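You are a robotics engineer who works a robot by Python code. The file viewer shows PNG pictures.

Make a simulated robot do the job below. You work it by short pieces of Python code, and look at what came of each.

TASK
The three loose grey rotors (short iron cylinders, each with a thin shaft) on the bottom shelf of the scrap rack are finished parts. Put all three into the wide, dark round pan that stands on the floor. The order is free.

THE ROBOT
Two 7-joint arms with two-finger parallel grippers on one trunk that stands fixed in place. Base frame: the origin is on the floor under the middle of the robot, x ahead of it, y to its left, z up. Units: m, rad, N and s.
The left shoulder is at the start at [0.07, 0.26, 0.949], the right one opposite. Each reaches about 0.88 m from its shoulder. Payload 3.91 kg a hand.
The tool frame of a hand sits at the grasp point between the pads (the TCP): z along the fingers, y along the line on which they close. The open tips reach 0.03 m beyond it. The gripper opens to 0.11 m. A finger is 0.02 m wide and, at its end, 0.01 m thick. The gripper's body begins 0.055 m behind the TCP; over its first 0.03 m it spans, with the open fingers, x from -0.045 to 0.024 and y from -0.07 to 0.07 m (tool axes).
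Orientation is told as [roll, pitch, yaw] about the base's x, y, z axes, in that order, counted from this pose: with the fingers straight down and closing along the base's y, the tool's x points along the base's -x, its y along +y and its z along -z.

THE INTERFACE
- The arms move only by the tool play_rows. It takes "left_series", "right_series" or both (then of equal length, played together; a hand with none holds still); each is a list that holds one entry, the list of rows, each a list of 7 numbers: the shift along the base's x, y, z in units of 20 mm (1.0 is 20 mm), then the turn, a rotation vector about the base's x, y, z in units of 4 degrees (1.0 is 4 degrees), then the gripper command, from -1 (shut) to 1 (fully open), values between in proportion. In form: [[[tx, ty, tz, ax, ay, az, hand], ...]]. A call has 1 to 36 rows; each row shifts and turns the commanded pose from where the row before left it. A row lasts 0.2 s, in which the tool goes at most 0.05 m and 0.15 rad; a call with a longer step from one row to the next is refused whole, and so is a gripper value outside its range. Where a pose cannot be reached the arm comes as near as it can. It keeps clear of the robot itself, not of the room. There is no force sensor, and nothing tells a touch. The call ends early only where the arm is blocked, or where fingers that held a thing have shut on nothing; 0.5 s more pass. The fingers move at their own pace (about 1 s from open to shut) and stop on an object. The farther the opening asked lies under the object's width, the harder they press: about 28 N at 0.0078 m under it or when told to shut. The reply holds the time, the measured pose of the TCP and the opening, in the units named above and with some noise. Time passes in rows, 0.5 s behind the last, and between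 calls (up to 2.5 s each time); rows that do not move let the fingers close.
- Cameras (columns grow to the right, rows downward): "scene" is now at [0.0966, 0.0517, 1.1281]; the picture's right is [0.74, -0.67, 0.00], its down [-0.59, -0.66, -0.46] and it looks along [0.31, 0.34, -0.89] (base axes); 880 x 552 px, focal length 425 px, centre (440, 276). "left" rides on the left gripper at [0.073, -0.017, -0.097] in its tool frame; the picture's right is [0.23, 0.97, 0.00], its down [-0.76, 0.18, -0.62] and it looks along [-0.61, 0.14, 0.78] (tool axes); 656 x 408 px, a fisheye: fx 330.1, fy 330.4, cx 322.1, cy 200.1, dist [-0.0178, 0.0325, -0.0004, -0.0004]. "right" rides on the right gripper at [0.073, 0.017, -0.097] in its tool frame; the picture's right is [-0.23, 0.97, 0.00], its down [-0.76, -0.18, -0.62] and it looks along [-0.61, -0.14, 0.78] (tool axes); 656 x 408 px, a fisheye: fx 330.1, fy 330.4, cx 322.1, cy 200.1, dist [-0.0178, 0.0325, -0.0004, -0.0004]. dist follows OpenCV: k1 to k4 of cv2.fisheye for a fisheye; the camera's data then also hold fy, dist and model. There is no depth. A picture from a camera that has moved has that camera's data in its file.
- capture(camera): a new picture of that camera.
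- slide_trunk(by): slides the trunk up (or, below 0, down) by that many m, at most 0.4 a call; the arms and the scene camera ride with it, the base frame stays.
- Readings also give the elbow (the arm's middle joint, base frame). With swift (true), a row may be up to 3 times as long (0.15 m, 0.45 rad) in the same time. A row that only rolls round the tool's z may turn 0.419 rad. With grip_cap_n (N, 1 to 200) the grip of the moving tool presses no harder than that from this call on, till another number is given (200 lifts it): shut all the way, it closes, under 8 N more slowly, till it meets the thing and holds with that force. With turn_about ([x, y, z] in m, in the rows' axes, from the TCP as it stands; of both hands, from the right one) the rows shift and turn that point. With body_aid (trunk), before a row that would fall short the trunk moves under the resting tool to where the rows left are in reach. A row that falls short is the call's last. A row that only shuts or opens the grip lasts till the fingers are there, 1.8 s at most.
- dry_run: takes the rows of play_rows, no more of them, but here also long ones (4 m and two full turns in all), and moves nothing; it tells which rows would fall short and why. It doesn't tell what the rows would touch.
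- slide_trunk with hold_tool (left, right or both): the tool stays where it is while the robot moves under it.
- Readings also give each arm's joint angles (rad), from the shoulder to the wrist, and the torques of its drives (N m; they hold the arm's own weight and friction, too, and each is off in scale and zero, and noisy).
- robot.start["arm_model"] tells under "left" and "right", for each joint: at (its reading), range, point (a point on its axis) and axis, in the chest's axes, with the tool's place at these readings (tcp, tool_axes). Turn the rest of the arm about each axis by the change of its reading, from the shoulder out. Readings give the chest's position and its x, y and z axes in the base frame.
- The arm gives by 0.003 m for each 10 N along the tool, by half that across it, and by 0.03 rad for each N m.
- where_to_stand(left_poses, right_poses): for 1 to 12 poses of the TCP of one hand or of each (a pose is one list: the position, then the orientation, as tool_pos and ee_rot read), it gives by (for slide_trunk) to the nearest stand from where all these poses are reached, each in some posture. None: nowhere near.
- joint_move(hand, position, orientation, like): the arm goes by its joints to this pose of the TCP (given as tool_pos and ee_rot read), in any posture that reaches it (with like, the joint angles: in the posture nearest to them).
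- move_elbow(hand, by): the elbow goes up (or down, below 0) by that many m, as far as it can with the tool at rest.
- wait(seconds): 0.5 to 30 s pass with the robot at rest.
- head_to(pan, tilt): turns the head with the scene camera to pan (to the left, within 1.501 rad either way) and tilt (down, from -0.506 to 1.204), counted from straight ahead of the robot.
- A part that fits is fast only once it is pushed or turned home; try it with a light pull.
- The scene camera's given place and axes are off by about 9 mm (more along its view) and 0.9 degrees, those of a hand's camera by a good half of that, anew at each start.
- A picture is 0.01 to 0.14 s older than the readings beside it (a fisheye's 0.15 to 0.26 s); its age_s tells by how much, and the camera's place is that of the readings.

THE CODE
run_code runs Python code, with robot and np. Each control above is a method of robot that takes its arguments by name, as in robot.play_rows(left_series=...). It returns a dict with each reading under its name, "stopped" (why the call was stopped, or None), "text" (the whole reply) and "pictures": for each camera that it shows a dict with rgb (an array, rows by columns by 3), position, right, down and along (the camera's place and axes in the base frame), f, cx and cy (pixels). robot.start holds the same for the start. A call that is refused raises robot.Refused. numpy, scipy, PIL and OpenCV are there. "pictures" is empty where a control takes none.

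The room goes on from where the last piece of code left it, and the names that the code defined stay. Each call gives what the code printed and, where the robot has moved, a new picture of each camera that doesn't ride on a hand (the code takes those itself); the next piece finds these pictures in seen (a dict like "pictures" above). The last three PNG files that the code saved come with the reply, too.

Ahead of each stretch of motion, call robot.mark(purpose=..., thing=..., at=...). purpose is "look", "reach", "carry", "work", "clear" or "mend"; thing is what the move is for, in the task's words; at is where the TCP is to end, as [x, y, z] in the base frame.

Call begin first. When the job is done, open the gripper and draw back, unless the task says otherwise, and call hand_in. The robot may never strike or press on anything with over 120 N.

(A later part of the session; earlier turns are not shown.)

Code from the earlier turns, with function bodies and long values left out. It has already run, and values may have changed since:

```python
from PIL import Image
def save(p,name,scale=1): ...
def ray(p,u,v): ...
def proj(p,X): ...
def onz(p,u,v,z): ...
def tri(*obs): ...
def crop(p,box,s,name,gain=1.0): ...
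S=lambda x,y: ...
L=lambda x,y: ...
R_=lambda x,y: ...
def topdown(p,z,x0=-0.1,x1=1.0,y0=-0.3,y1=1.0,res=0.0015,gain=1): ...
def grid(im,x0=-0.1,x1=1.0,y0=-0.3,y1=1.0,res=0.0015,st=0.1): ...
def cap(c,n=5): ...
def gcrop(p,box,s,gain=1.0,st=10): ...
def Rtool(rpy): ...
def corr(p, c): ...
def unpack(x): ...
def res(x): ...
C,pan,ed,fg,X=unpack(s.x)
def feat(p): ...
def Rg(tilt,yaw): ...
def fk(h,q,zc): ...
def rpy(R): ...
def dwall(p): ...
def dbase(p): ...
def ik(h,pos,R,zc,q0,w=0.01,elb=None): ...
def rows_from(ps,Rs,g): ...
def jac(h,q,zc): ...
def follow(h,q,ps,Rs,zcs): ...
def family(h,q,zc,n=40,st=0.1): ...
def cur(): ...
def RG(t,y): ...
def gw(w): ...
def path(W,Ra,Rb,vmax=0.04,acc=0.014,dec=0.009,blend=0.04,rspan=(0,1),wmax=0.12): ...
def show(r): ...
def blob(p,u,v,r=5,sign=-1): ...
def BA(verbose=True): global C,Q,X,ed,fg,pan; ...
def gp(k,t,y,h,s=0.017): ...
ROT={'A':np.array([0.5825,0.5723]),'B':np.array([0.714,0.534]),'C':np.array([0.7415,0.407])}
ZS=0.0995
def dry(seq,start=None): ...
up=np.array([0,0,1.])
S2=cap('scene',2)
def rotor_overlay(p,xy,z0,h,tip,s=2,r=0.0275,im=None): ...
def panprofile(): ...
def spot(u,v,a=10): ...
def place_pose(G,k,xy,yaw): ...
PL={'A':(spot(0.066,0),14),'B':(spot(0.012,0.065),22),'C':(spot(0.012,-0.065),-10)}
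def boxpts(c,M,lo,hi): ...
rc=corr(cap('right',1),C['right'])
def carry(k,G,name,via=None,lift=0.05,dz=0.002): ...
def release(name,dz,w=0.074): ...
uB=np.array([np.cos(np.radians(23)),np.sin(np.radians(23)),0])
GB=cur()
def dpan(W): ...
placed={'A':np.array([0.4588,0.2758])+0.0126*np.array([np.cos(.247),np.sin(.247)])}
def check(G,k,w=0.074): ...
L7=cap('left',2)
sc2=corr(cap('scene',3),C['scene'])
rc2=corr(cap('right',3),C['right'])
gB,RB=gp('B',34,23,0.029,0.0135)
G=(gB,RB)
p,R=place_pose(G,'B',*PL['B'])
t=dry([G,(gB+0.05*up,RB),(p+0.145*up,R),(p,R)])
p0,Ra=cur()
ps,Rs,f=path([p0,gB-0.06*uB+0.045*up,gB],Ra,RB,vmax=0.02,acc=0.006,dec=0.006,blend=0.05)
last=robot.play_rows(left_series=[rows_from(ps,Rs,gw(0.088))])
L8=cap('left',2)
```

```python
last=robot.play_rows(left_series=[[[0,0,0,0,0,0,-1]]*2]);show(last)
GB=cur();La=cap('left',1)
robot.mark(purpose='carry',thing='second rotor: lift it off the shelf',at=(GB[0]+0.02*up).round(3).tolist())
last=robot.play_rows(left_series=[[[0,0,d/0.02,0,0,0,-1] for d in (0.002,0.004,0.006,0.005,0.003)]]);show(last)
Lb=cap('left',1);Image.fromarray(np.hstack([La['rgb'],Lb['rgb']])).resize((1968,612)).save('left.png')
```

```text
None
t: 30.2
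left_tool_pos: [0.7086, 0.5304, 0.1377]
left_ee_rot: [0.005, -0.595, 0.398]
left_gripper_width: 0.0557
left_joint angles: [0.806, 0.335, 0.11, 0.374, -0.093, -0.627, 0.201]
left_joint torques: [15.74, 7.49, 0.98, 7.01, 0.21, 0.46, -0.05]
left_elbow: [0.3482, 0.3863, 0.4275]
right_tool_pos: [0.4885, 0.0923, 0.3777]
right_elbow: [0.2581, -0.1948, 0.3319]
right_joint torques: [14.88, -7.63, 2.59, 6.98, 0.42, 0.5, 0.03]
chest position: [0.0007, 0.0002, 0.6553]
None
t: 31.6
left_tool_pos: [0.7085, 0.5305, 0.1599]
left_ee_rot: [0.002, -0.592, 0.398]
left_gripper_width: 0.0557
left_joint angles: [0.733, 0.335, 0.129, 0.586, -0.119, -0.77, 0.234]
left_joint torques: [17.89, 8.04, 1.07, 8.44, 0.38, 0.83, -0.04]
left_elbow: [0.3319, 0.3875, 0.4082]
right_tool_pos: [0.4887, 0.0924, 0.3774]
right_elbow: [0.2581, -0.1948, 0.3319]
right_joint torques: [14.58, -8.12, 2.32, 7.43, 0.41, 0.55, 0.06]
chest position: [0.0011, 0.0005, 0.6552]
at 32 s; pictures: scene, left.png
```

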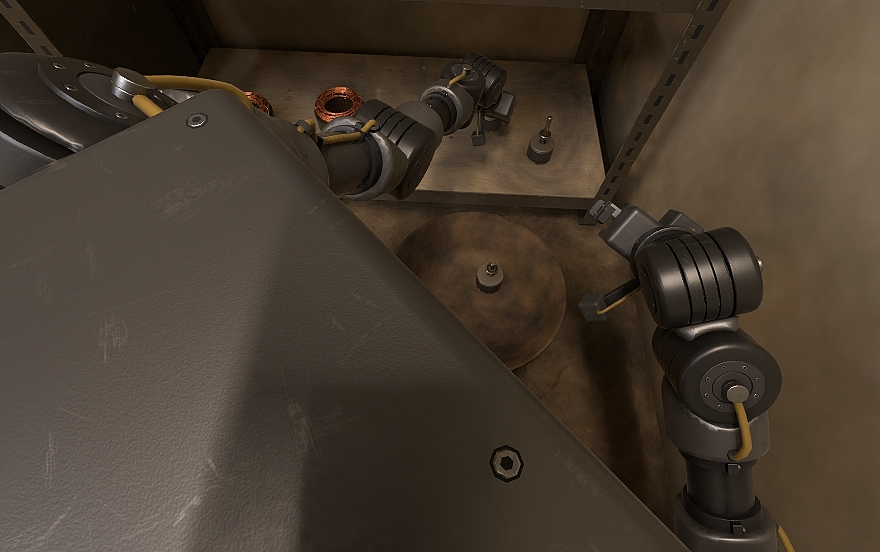

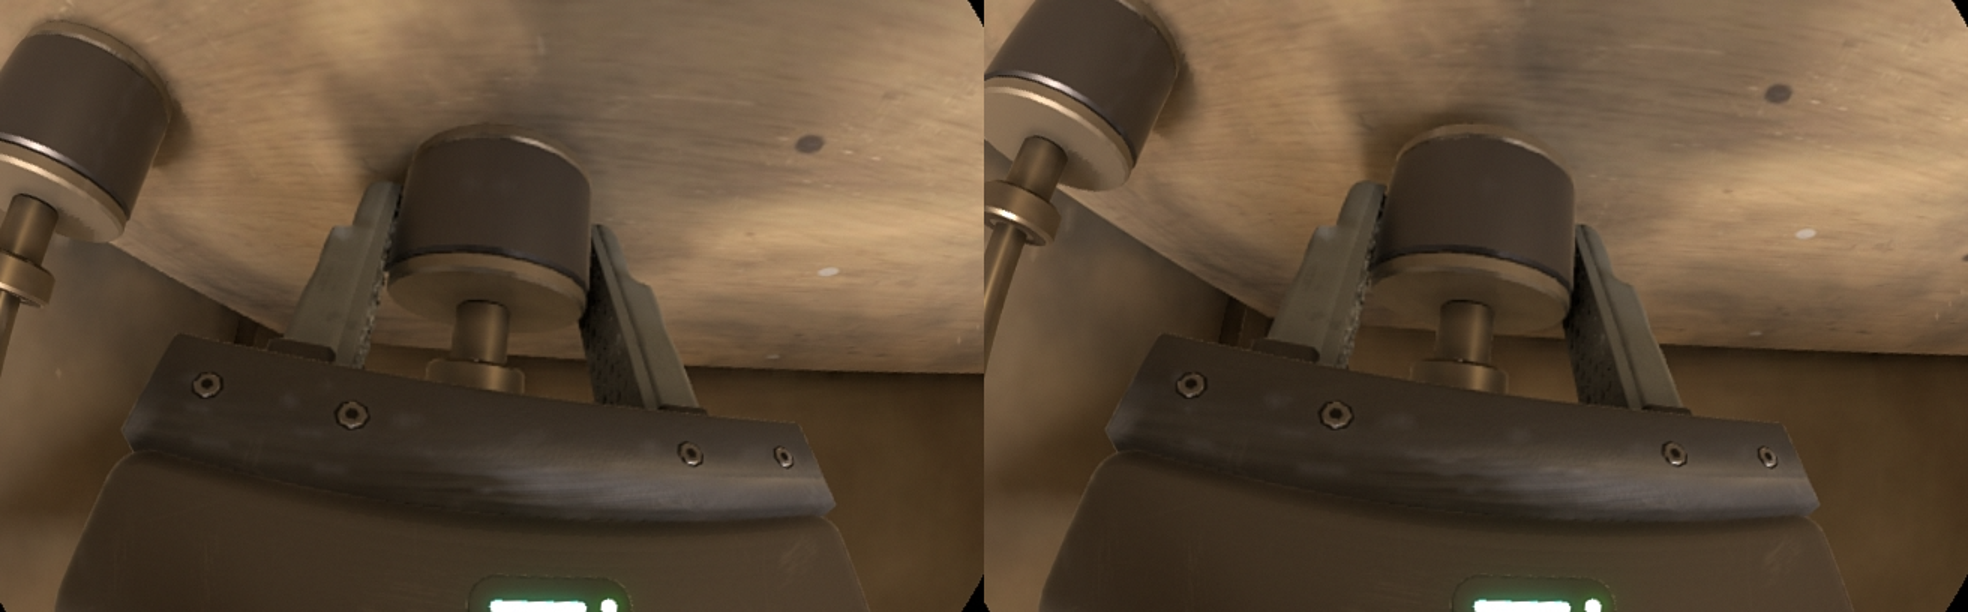

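```python
ROT['B']=np.array([0.7158,0.5335])
for u,v,y in [(0.004,0.060,26),(0.001,0.055,26),(0.0,0.053,26),(0.0,0.055,30)]:
    PL['B']=(spot(u,v),y);check(GB,'B',0.070)
    p,R=place_pose(GB,'B',*PL['B']);print(dry([(GB[0]+0.05*up,GB[1]),(p+0.145*up,R),(p,R)]))
```

```text
B [0.3945 0.3238 0.043 ] cam 0.0131 fing 0.0042 body 0.0218 {'A': np.float64(0.0096)}
every row is in reach
B [0.3924 0.3183 0.043 ] cam 0.0104 fing 0.0069 body 0.024 {'A': np.float64(0.0097)}
every row is in reach
B [0.3918 0.3162 0.043 ] cam 0.0095 fing 0.0074 body 0.025 {'A': np.float64(0.0098)}
every row is in reach
B [0.3917 0.3177 0.043 ] cam 0.013 fing 0.0071 body 0.0256 {'A': np.float64(0.0092)}
every row is in reach
at 32 s; pictures: scene
```

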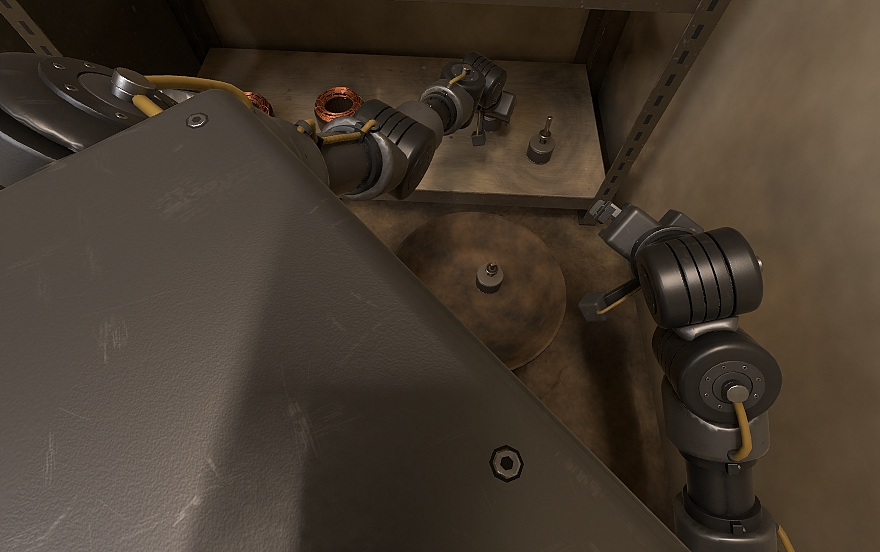

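```python
PL['B']=(spot(0.001,0.055),30)
last=carry('B',GB,'second rotor, into the pan',lift=0.022,dz=0.001);show(last)
L7=cap('left',2);save(L7,'left.png',1.5)
```

```text
20 every row is in reach [0.3927 0.3179 0.043 ]
None
t: 36.0
left_tool_pos: [0.3942, 0.3172, 0.0437]
left_ee_rot: [0.004, -0.596, 0.529]
left_gripper_width: 0.0557
left_joint angles: [0.295, 0.71, -1.395, 1.665, 0.419, -1.192, 1.534]
left_joint torques: [7.02, 6.57, 5.03, 5.59, 1.0, -0.04, -0.05]
left_elbow: [0.1659, 0.4849, 0.3624]
right_tool_pos: [0.4886, 0.0923, 0.3775]
right_elbow: [0.258, -0.1958, 0.3291]
right_joint torques: [14.82, -7.72, 2.46, 7.04, 0.42, 0.53, 0.01]
chest position: [0.0005, 0.0002, 0.6547]
at 36 s; pictures: scene, left.png
```

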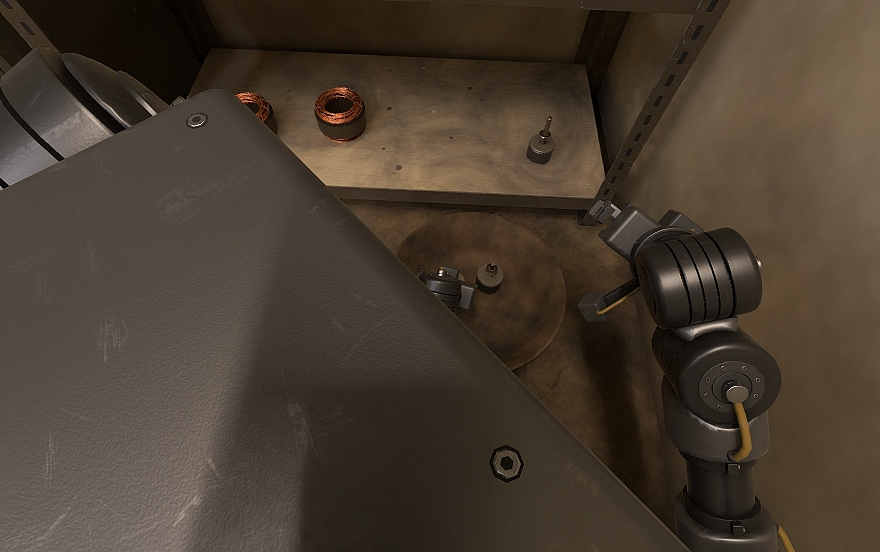

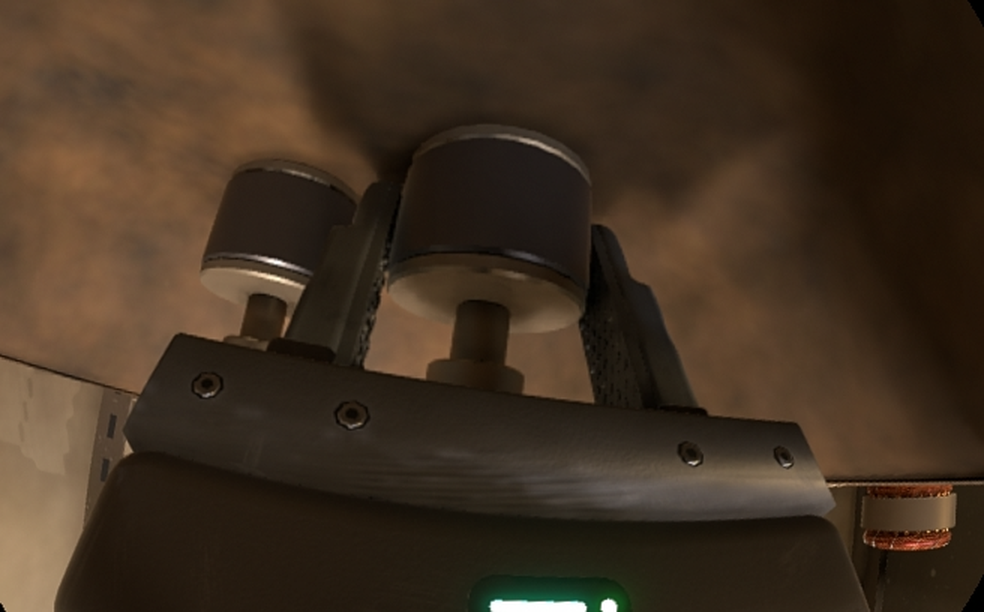

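```python
last=release('second rotor',0,0.070)
save(cap('left',1),'left.png',1.5)
p0,Ra=cur()
placed['B']=p0[:2]+0.008*np.array([np.cos(.529),np.sin(.529)])
ROT['C']=np.array([0.743,0.405])
RC=RG(36,13);uC=np.array([np.cos(np.radians(13)),np.sin(np.radians(13)),0])
gC=np.r_[ROT['C'],0.141]-0.0125*uC
for u,v,y in [(0.0,-0.055,-10),(0.0,-0.055,-20),(-0.003,-0.056,-28),(0.002,-0.057,-24)]:
    PL['C']=(spot(u,v),y);check((gC,RC),'C',0.072)
    p,R=place_pose((gC,RC),'C',*PL['C'])
    print(dry([(p0+0.15*up,Ra),(gC-0.075*uC+0.05*up,RC),(gC,RC),(gC+0.045*up,RC),(p+0.14*up,R),(p,R),(p+0.18*up,R)]))
```

```text
[0.3913, 0.3167, 0.0437] [5.9, 7.28, 3.24, 4.65, 0.68, -0.09, -0.07] 0.0697
C [0.4052 0.2155 0.0463] cam 0.0005 fing 0.0097 body 0.0241 {'A': np.float64(0.0115), 'B': np.float64(0.0217)}
every row is in reach
C [0.4058 0.2176 0.0463] cam 0.0021 fing 0.011 body 0.0303 {'A': np.float64(0.0089), 'B': np.float64(0.0194)}
every row is in reach
C [0.4037 0.2177 0.0463] cam 0.0065 fing 0.0112 body 0.033 {'A': np.float64(0.0111), 'B': np.float64(0.021)}
every row is in reach
C [0.4084 0.2168 0.0463] cam 0.0075 fing 0.0108 body 0.0332 {'A': np.float64(0.0087), 'B': np.float64(0.0216)}
every row is in reach
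at 38 s; pictures: scene, left.png
```

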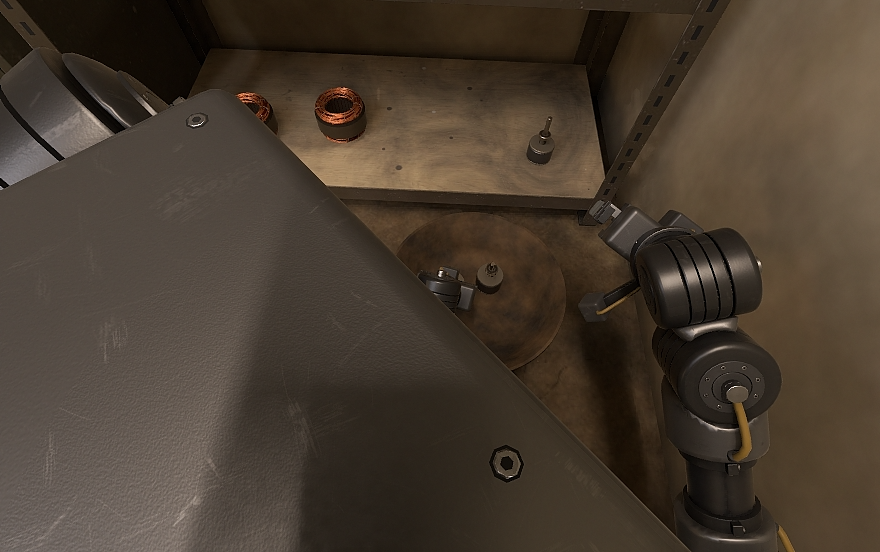

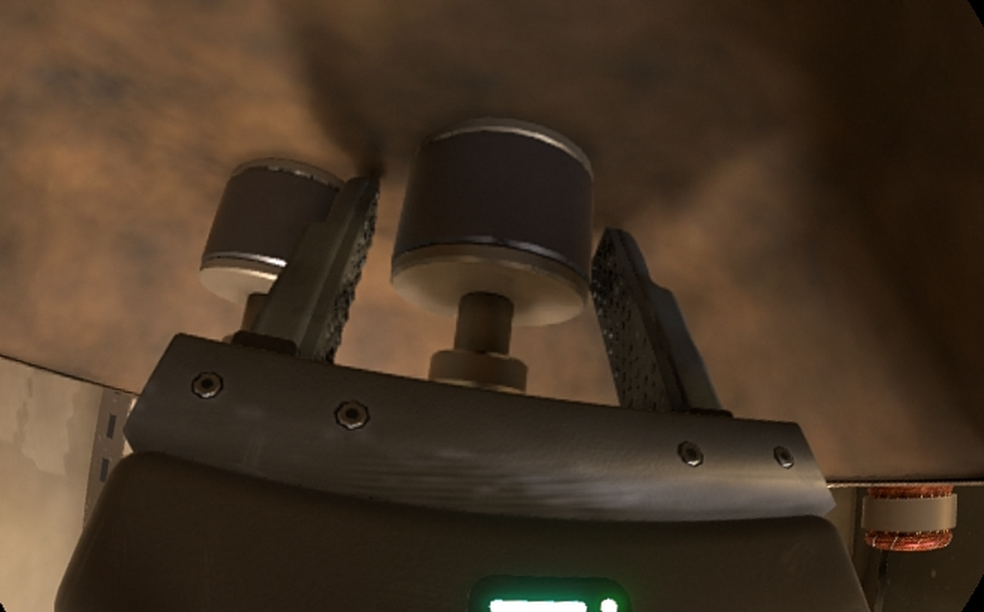

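```python
r=robot.capture(camera='left');print(r['text']);pc=r['pictures']['left'];print(pc['position']-Ra@np.array([0.0745,-0.0163,-0.0965]),fk('left',last['left_joint angles'],0.655)[0][-1])
RC=RG(35,13);gC=np.r_[ROT['C'],0.1425]-0.012*uC
for u,v,y in [(0.002,-0.064,-25),(0.002,-0.064,-32),(-0.002,-0.065,-40)]:
    PL['C']=(spot(u,v),y);check((gC,RC),'C',0.072)
    p,R=place_pose((gC,RC),'C',*PL['C'])
    print(dry([(p0+0.15*up,Ra),(gC-0.075*uC+0.05*up,RC),(gC,RC),(gC+0.045*up,RC),(p+0.14*up,R),(p,R),(p+0.18*up,R)]))
ps,Rs,f=path([p0,p0+0.16*up,gC-0.075*uC+0.05*up,gC],Ra,RC,vmax=0.044,acc=0.012,dec=0.006,blend=0.055,rspan=(0.22,0.8))
rows=rows_from(ps,Rs,[gw(0.070 if x<0.25 else 0.088) for x in f])
print(len(rows),robot.dry_run(left_series=[rows])['text']);print(ps)
```

```text
taken
[0.3914 0.3167 0.0448] [0.3921 0.3165 0.0447]
C [0.4102 0.2099 0.0478] cam 0.0107 fing 0.0082 body 0.0307 {'A': np.float64(0.0111), 'B': np.float64(0.0295)}
every row is in reach
C [0.4109 0.2112 0.0478] cam 0.018 fing 0.0096 body 0.0363 {'A': np.float64(0.0087), 'B': np.float64(0.0319)}
every row is in reach
C [0.4081 0.2109 0.0478] cam 0.0227 fing 0.0101 body 0.0395 {'A': np.float64(0.0113), 'B': np.float64(0.0362)}
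every row is in reach
17 every row is in reach
[[0.3913 0.3167 0.0437]
 [0.3913 0.3167 0.0503]
 [0.3913 0.3167 0.0685]
 [0.3913 0.3167 0.0983]
 [0.3913 0.3167 0.1392]
 [0.3984 0.3185 0.1813]
 [0.4338 0.3276 0.2013]
 [0.4757 0.3384 0.2002]
 [0.5177 0.3492 0.1984]
 [0.5596 0.36   0.1966]
 [0.6012 0.3707 0.1949]
 [0.6381 0.3801 0.1904]
 [0.6683 0.3875 0.1808]
 [0.6916 0.3931 0.1691]
 [0.7088 0.3971 0.1579]
 [0.721  0.3999 0.1495]
 [0.7285 0.4017 0.1444]
 [0.7313 0.4023 0.1425]]
at 38 s; pictures: scene
```

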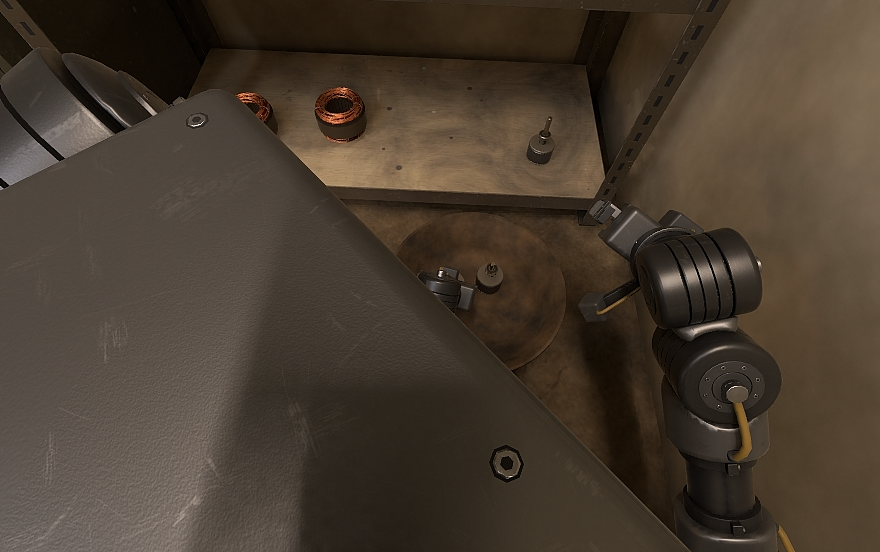

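```python
PL['C']=(spot(0.0,-0.064),-32)
robot.mark(purpose='reach',thing='third rotor (right one) on the bottom shelf',at=gC.round(3).tolist())
last=robot.play_rows(left_series=[rows]);show(last);print(gC)
L9=cap('left',2);L9['tcp']=cur()
Image.fromarray(rotor_overlay(corr(L9,C['left']),ROT['C'],ZS,0.045,0.112,r=0.0272)).save('left.png')
Image.fromarray(gcrop(cap('right',2),(370,0,560,130),6,1.5)).save('right.png')
```

```text
None
t: 41.4
left_tool_pos: [0.7334, 0.4039, 0.1417]
left_ee_rot: [0.0, -0.606, 0.219]
left_gripper_width: 0.0877
left_joint angles: [0.707, 0.182, 0.042, 0.646, -0.068, -0.757, 0.166]
left_joint torques: [14.67, 3.65, 0.41, 6.82, 0.1, 0.23, -0.02]
left_elbow: [0.335, 0.3298, 0.3917]
right_tool_pos: [0.4885, 0.0922, 0.3777]
right_elbow: [0.2555, -0.1955, 0.3342]
right_joint torques: [14.03, -8.14, 2.37, 7.03, 0.43, 0.51, 0.04]
chest position: [0.0002, -0.0001, 0.6547]
[0.7313 0.4023 0.1425]
at 41 s; pictures: scene, left.png, right.png
```

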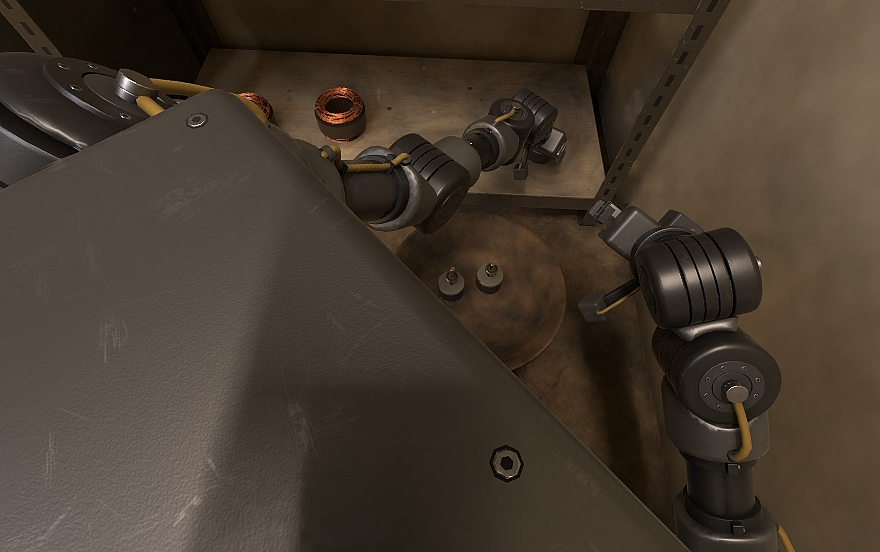

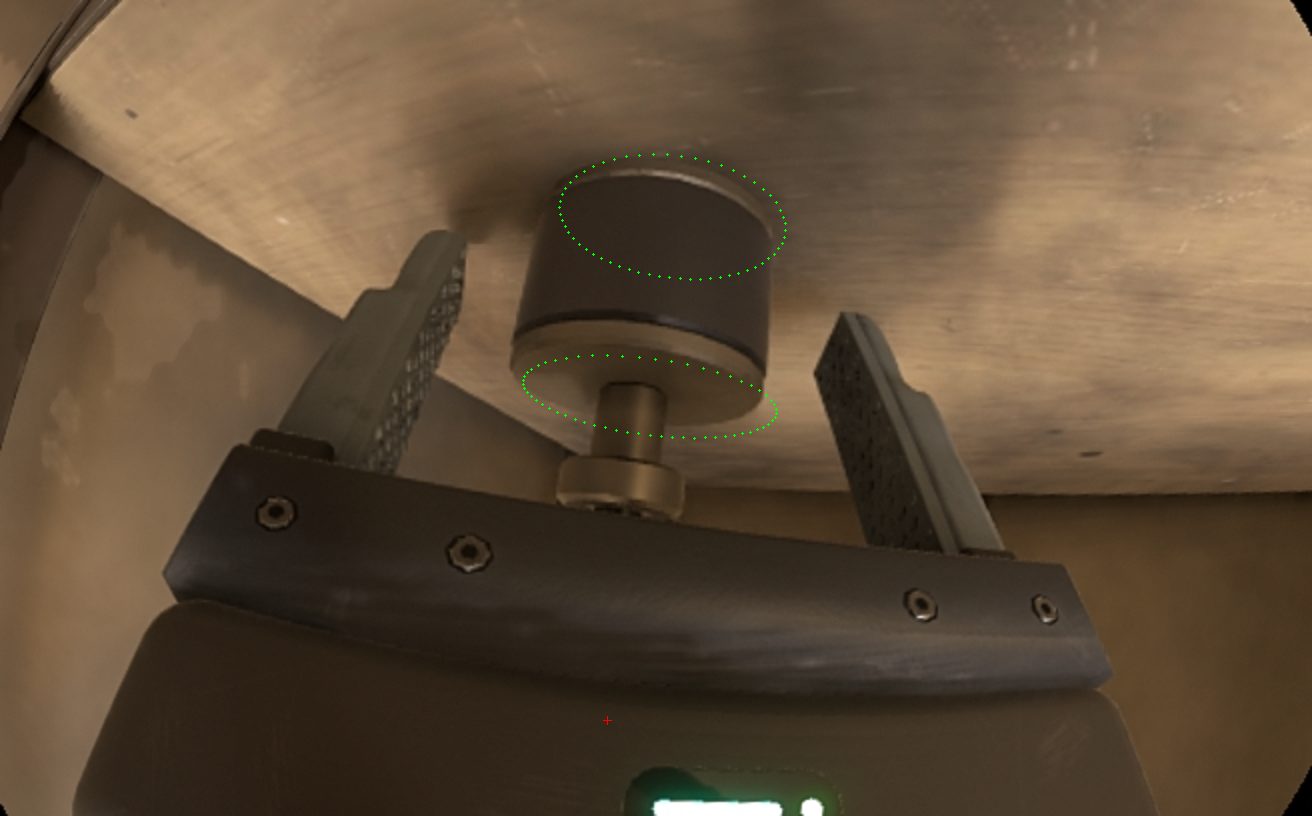

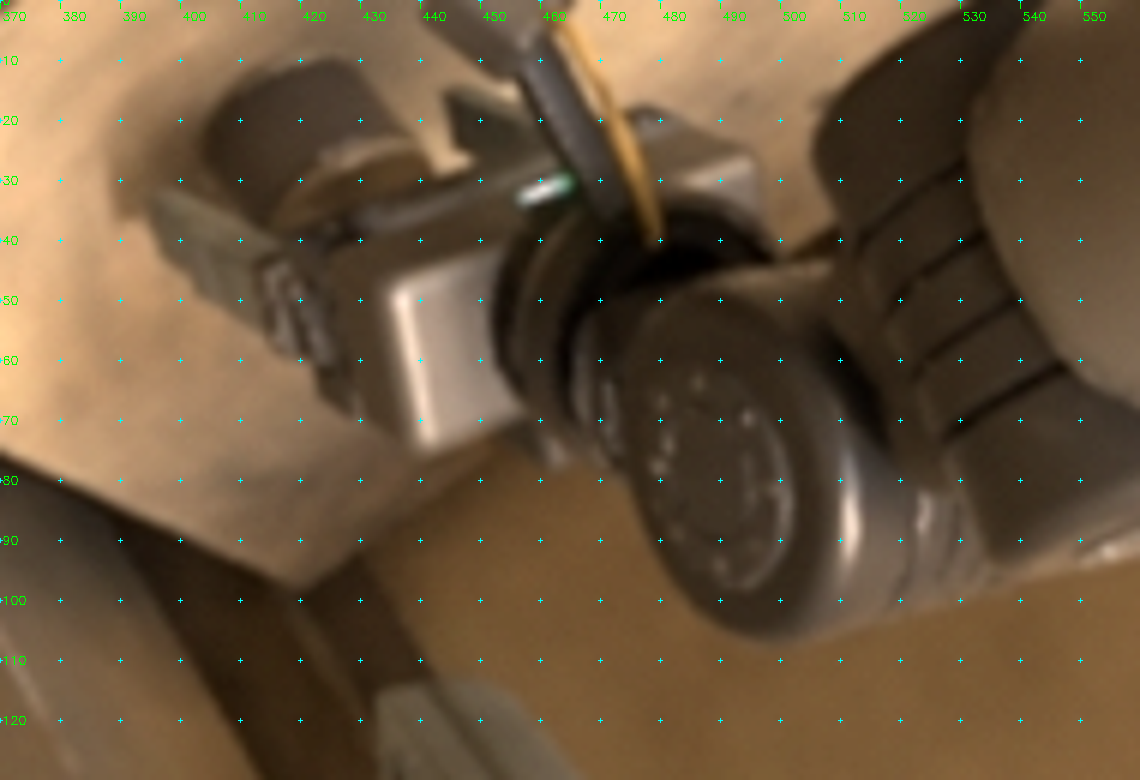

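```python
robot.mark(purpose='reach',thing='third rotor: close the fingers on it',at=list(last['left_tool_pos']))
last=robot.play_rows(left_series=[[[0,0,0,0,0,0,-1],[0,0,0.02,0,0,0,-1]]]);show(last)
assert 0.05<last['left_gripper_width']<0.06
GC=(np.array([0.7332,0.4036,0.142]),cur()[1]);La=cap('left',1)
ROT['C']=GC[0][:2]+0.0115*uC;ZP=0.004
check(GC,'C',0.072)
p,R=place_pose(GC,'C',*PL['C']);p0,Ra=cur();zt=0.195
ps,Rs,f=path([p0,np.r_[p0[:2],zt],np.r_[p[:2],zt],p],Ra,R,vmax=0.034,acc=0.003,dec=0.005,blend=[0.03,0.035],rspan=(0.08,0.75))
rows=rows_from(ps,Rs,-1);t=robot.dry_run(left_series=[rows])['text'];print(len(rows),t,p);assert t.startswith('every')
robot.mark(purpose='carry',thing='third rotor, into the pan',at=p.round(3).tolist())
last=robot.play_rows(left_series=[rows]);show(last)
Lb=cap('left',1);Image.fromarray(np.hstack([La['rgb'],Lb['rgb']])).resize((1968,612)).save('left.png')
```

```text
None
t: 42.4
left_tool_pos: [0.7333, 0.4034, 0.1417]
left_ee_rot: [0.0, -0.604, 0.219]
left_gripper_width: 0.0549
left_joint angles: [0.707, 0.182, 0.044, 0.648, -0.068, -0.759, 0.166]
left_joint torques: [15.14, 4.5, 0.79, 7.07, 0.03, 0.25, -0.01]
left_elbow: [0.335, 0.3298, 0.3917]
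right_tool_pos: [0.4885, 0.0922, 0.3776]
right_elbow: [0.256, -0.1966, 0.3279]
right_joint torques: [14.8, -8.27, 2.46, 7.19, 0.38, 0.48, 0.0]
chest position: [0.0003, -0.0, 0.6547]
Traceback (most recent call last):
  File "code41", line 6, in <module>
    ROT['C']=GC[0][:2]+0.0115*uC;ZP=0.004
             ~~~~~~~~~^~~~~~~~~~
ValueError: operands could not be broadcast together with shapes (2,) (3,)
at 42 s; pictures: scene
```

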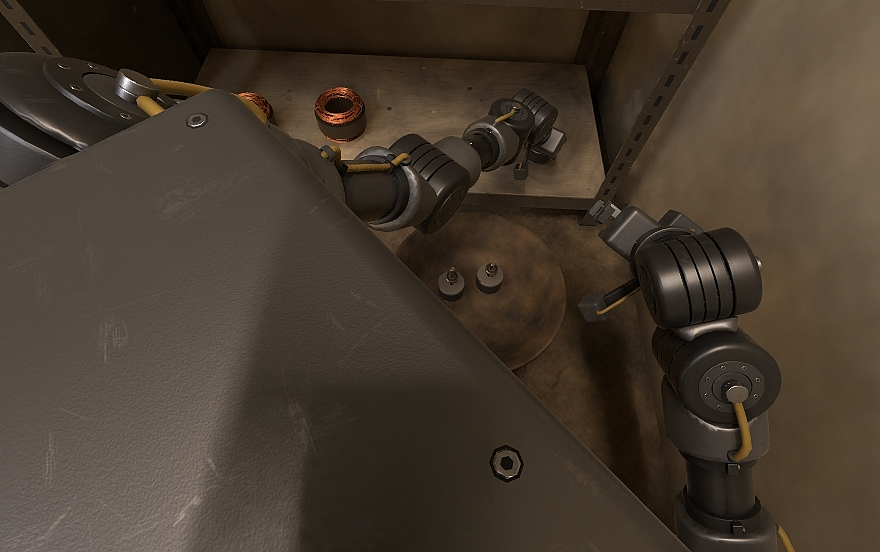

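```python
ROT['C']=GC[0][:2]+0.0115*uC[:2];ZP=0.004
PL['C']=(spot(0.0,-0.065),-30)
check(GC,'C',0.072)
p,R=place_pose(GC,'C',*PL['C']);p0,Ra=cur();zt=0.195
ps,Rs,f=path([p0,np.r_[p0[:2],zt],np.r_[p[:2],zt],p],Ra,R,vmax=0.034,acc=0.003,dec=0.005,blend=[0.03,0.035],rspan=(0.08,0.75))
rows=rows_from(ps,Rs,-1);t=robot.dry_run(left_series=[rows])['text'];print(len(rows),t,p);assert t.startswith('every')
robot.mark(purpose='carry',thing='third rotor, into the pan',at=p.round(3).tolist())
last=robot.play_rows(left_series=[rows]);show(last)
Lb=cap('left',1);Image.fromarray(np.hstack([La['rgb'],Lb['rgb']])).resize((1968,612)).save('left.png')
```

```text
C [0.4093 0.2092 0.0465] cam 0.0145 fing 0.0071 body 0.0323 {'A': np.float64(0.0109), 'B': np.float64(0.0318)}
26 every row is in reach [0.4093 0.2092 0.0465]
None
t: 48.6
left_tool_pos: [0.4105, 0.2105, 0.0475]
left_ee_rot: [-0.006, -0.608, -0.516]
left_gripper_width: 0.0549
left_joint angles: [-0.178, 0.246, -0.18, 1.637, -0.469, -0.74, 0.208]
left_joint torques: [5.02, 2.93, 2.18, 8.83, 0.28, 0.81, -0.03]
left_elbow: [0.0342, 0.3485, 0.2857]
right_tool_pos: [0.4886, 0.0922, 0.3775]
right_elbow: [0.256, -0.1966, 0.3279]
right_joint torques: [14.51, -7.78, 2.32, 6.8, 0.45, 0.55, 0.09]
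chest position: [0.0005, 0.0001, 0.6545]
at 49 s; pictures: scene, left.png
```

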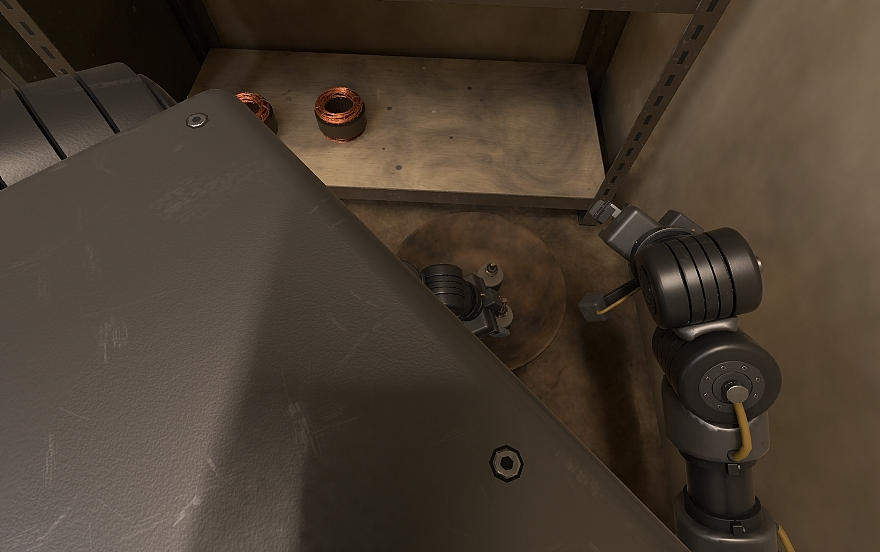

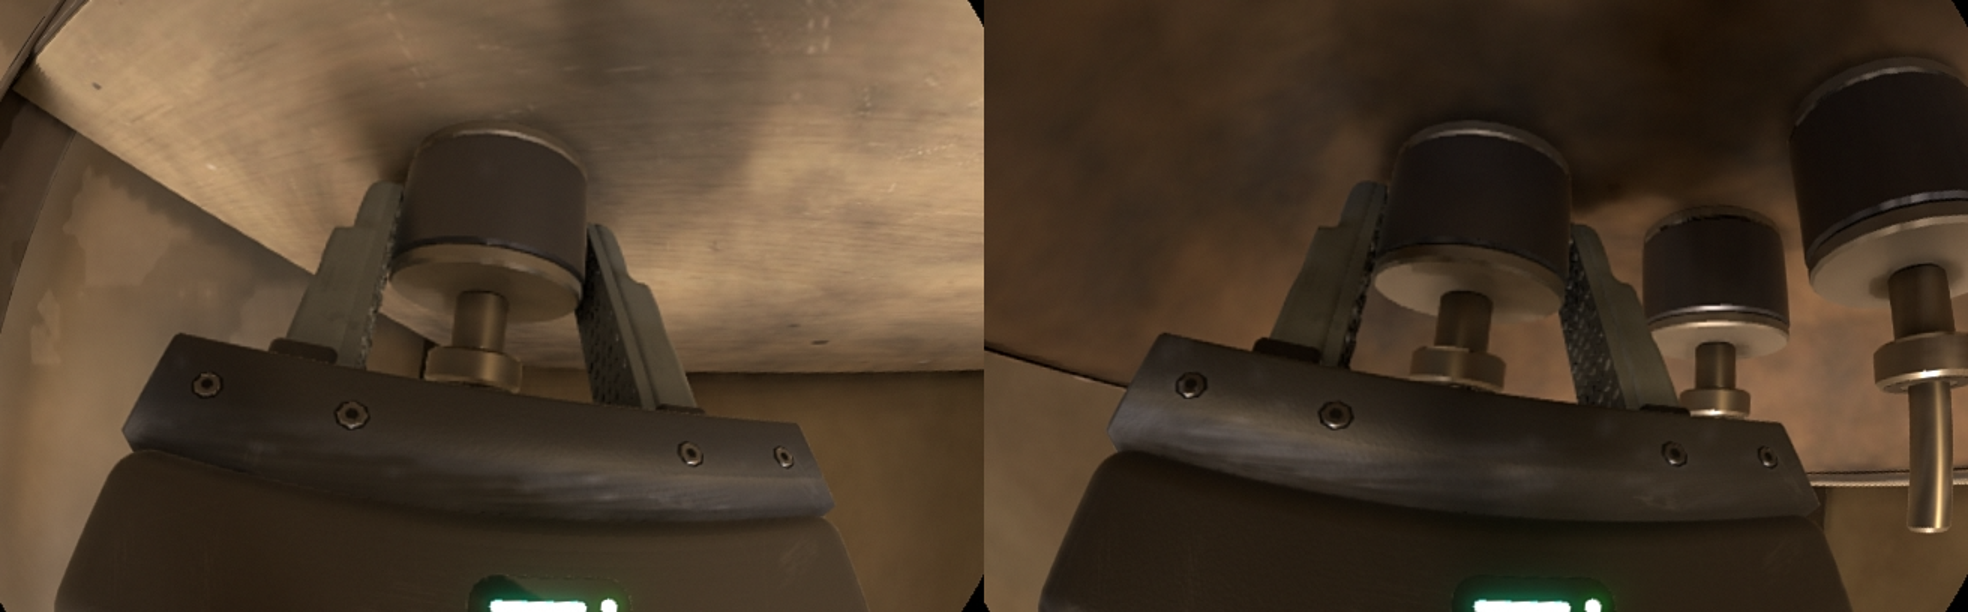

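```python
last=release('third rotor',0,0.072)
p0,Ra=cur();pe=np.array([0.43,0.39,0.27])
ps,Rs,f=path([p0,p0+0.18*up,pe],Ra,RG(30,0),vmax=0.042,acc=0.01,dec=0.01,blend=0.06,rspan=(0.38,1))
rows=rows_from(ps,Rs,[gw(0.072 if x<0.4 else 0.11) for x in f]);t=robot.dry_run(left_series=[rows])['text'];print(t);assert t.startswith('every')
robot.mark(purpose='clear',thing='left hand, out of the pan and clear of the rotors',at=pe.tolist())
last=robot.play_rows(left_series=[rows]);show(last)
se=cap('scene',3);Image.fromarray(gcrop(se,(220,40,620,390),3,2.0,50)).save('a.png')
```

```text
[0.4103, 0.2101, 0.0478] [3.15, 3.37, 1.38, 6.77, 0.19, 0.33, -0.07] 0.0717
every row is in reach
None
t: 52.0
left_tool_pos: [0.429, 0.3901, 0.27]
left_ee_rot: [-0.004, -0.526, 0.003]
left_gripper_width: 0.1101
left_joint angles: [0.3, 1.086, -0.536, 2.203, -1.199, -0.829, 2.119]
left_joint torques: [6.26, 11.76, 5.97, 3.42, 0.6, -0.26, -0.01]
left_elbow: [0.1522, 0.5855, 0.482]
right_tool_pos: [0.4885, 0.0922, 0.3777]
right_elbow: [0.256, -0.1966, 0.3279]
right_joint torques: [14.23, -8.29, 2.79, 7.11, 0.41, 0.52, 0.02]
chest position: [0.0001, -0.0, 0.6546]
at 52 s; pictures: scene, a.png
```

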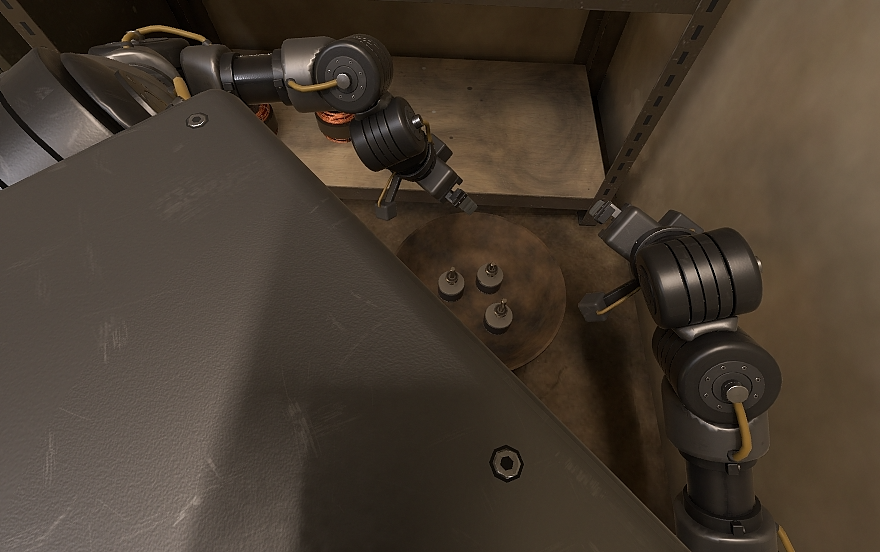

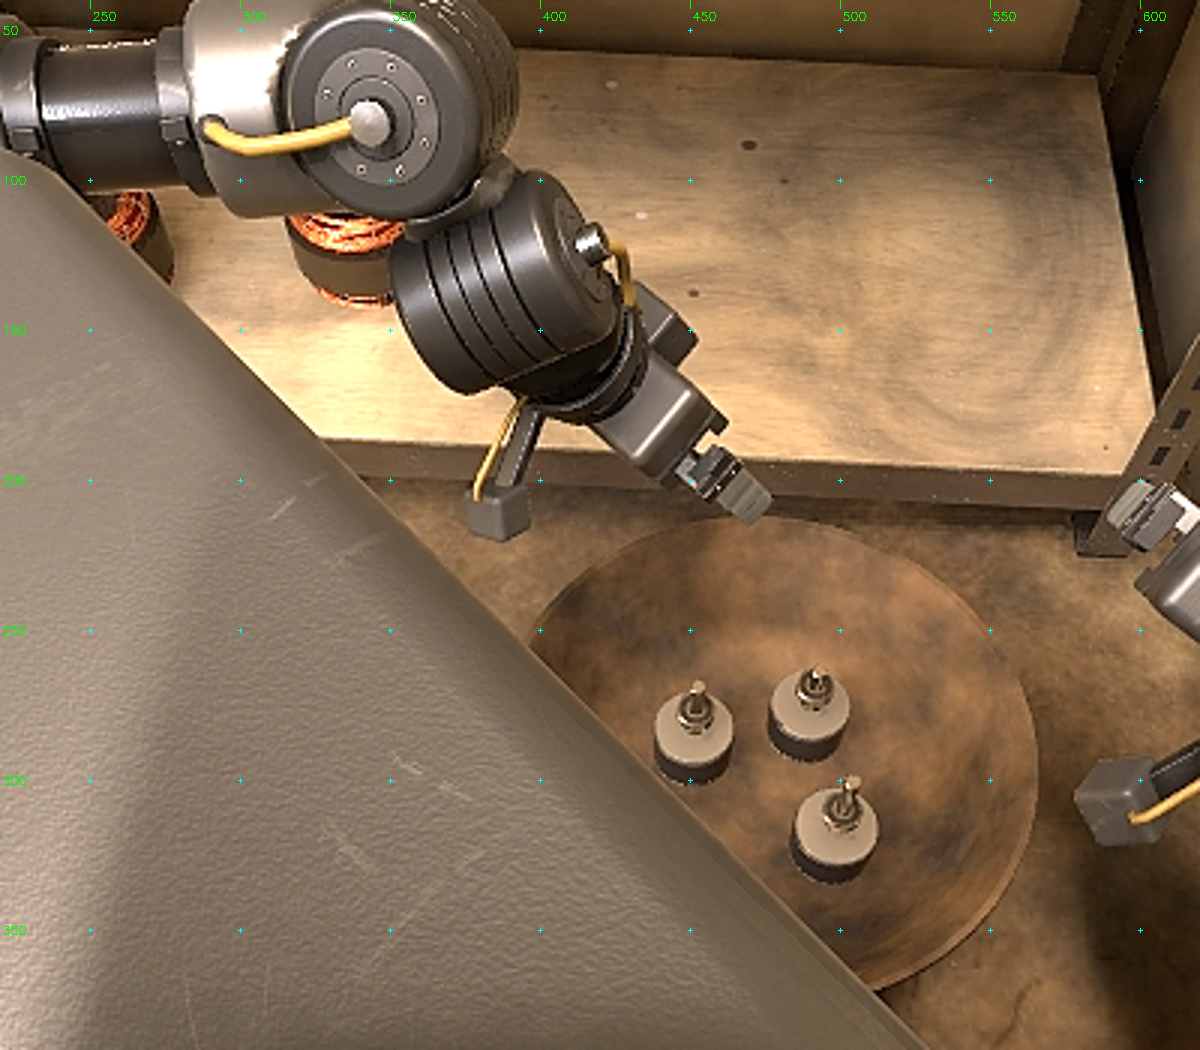

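Request:
hand_in()

```text
Handed in.
```

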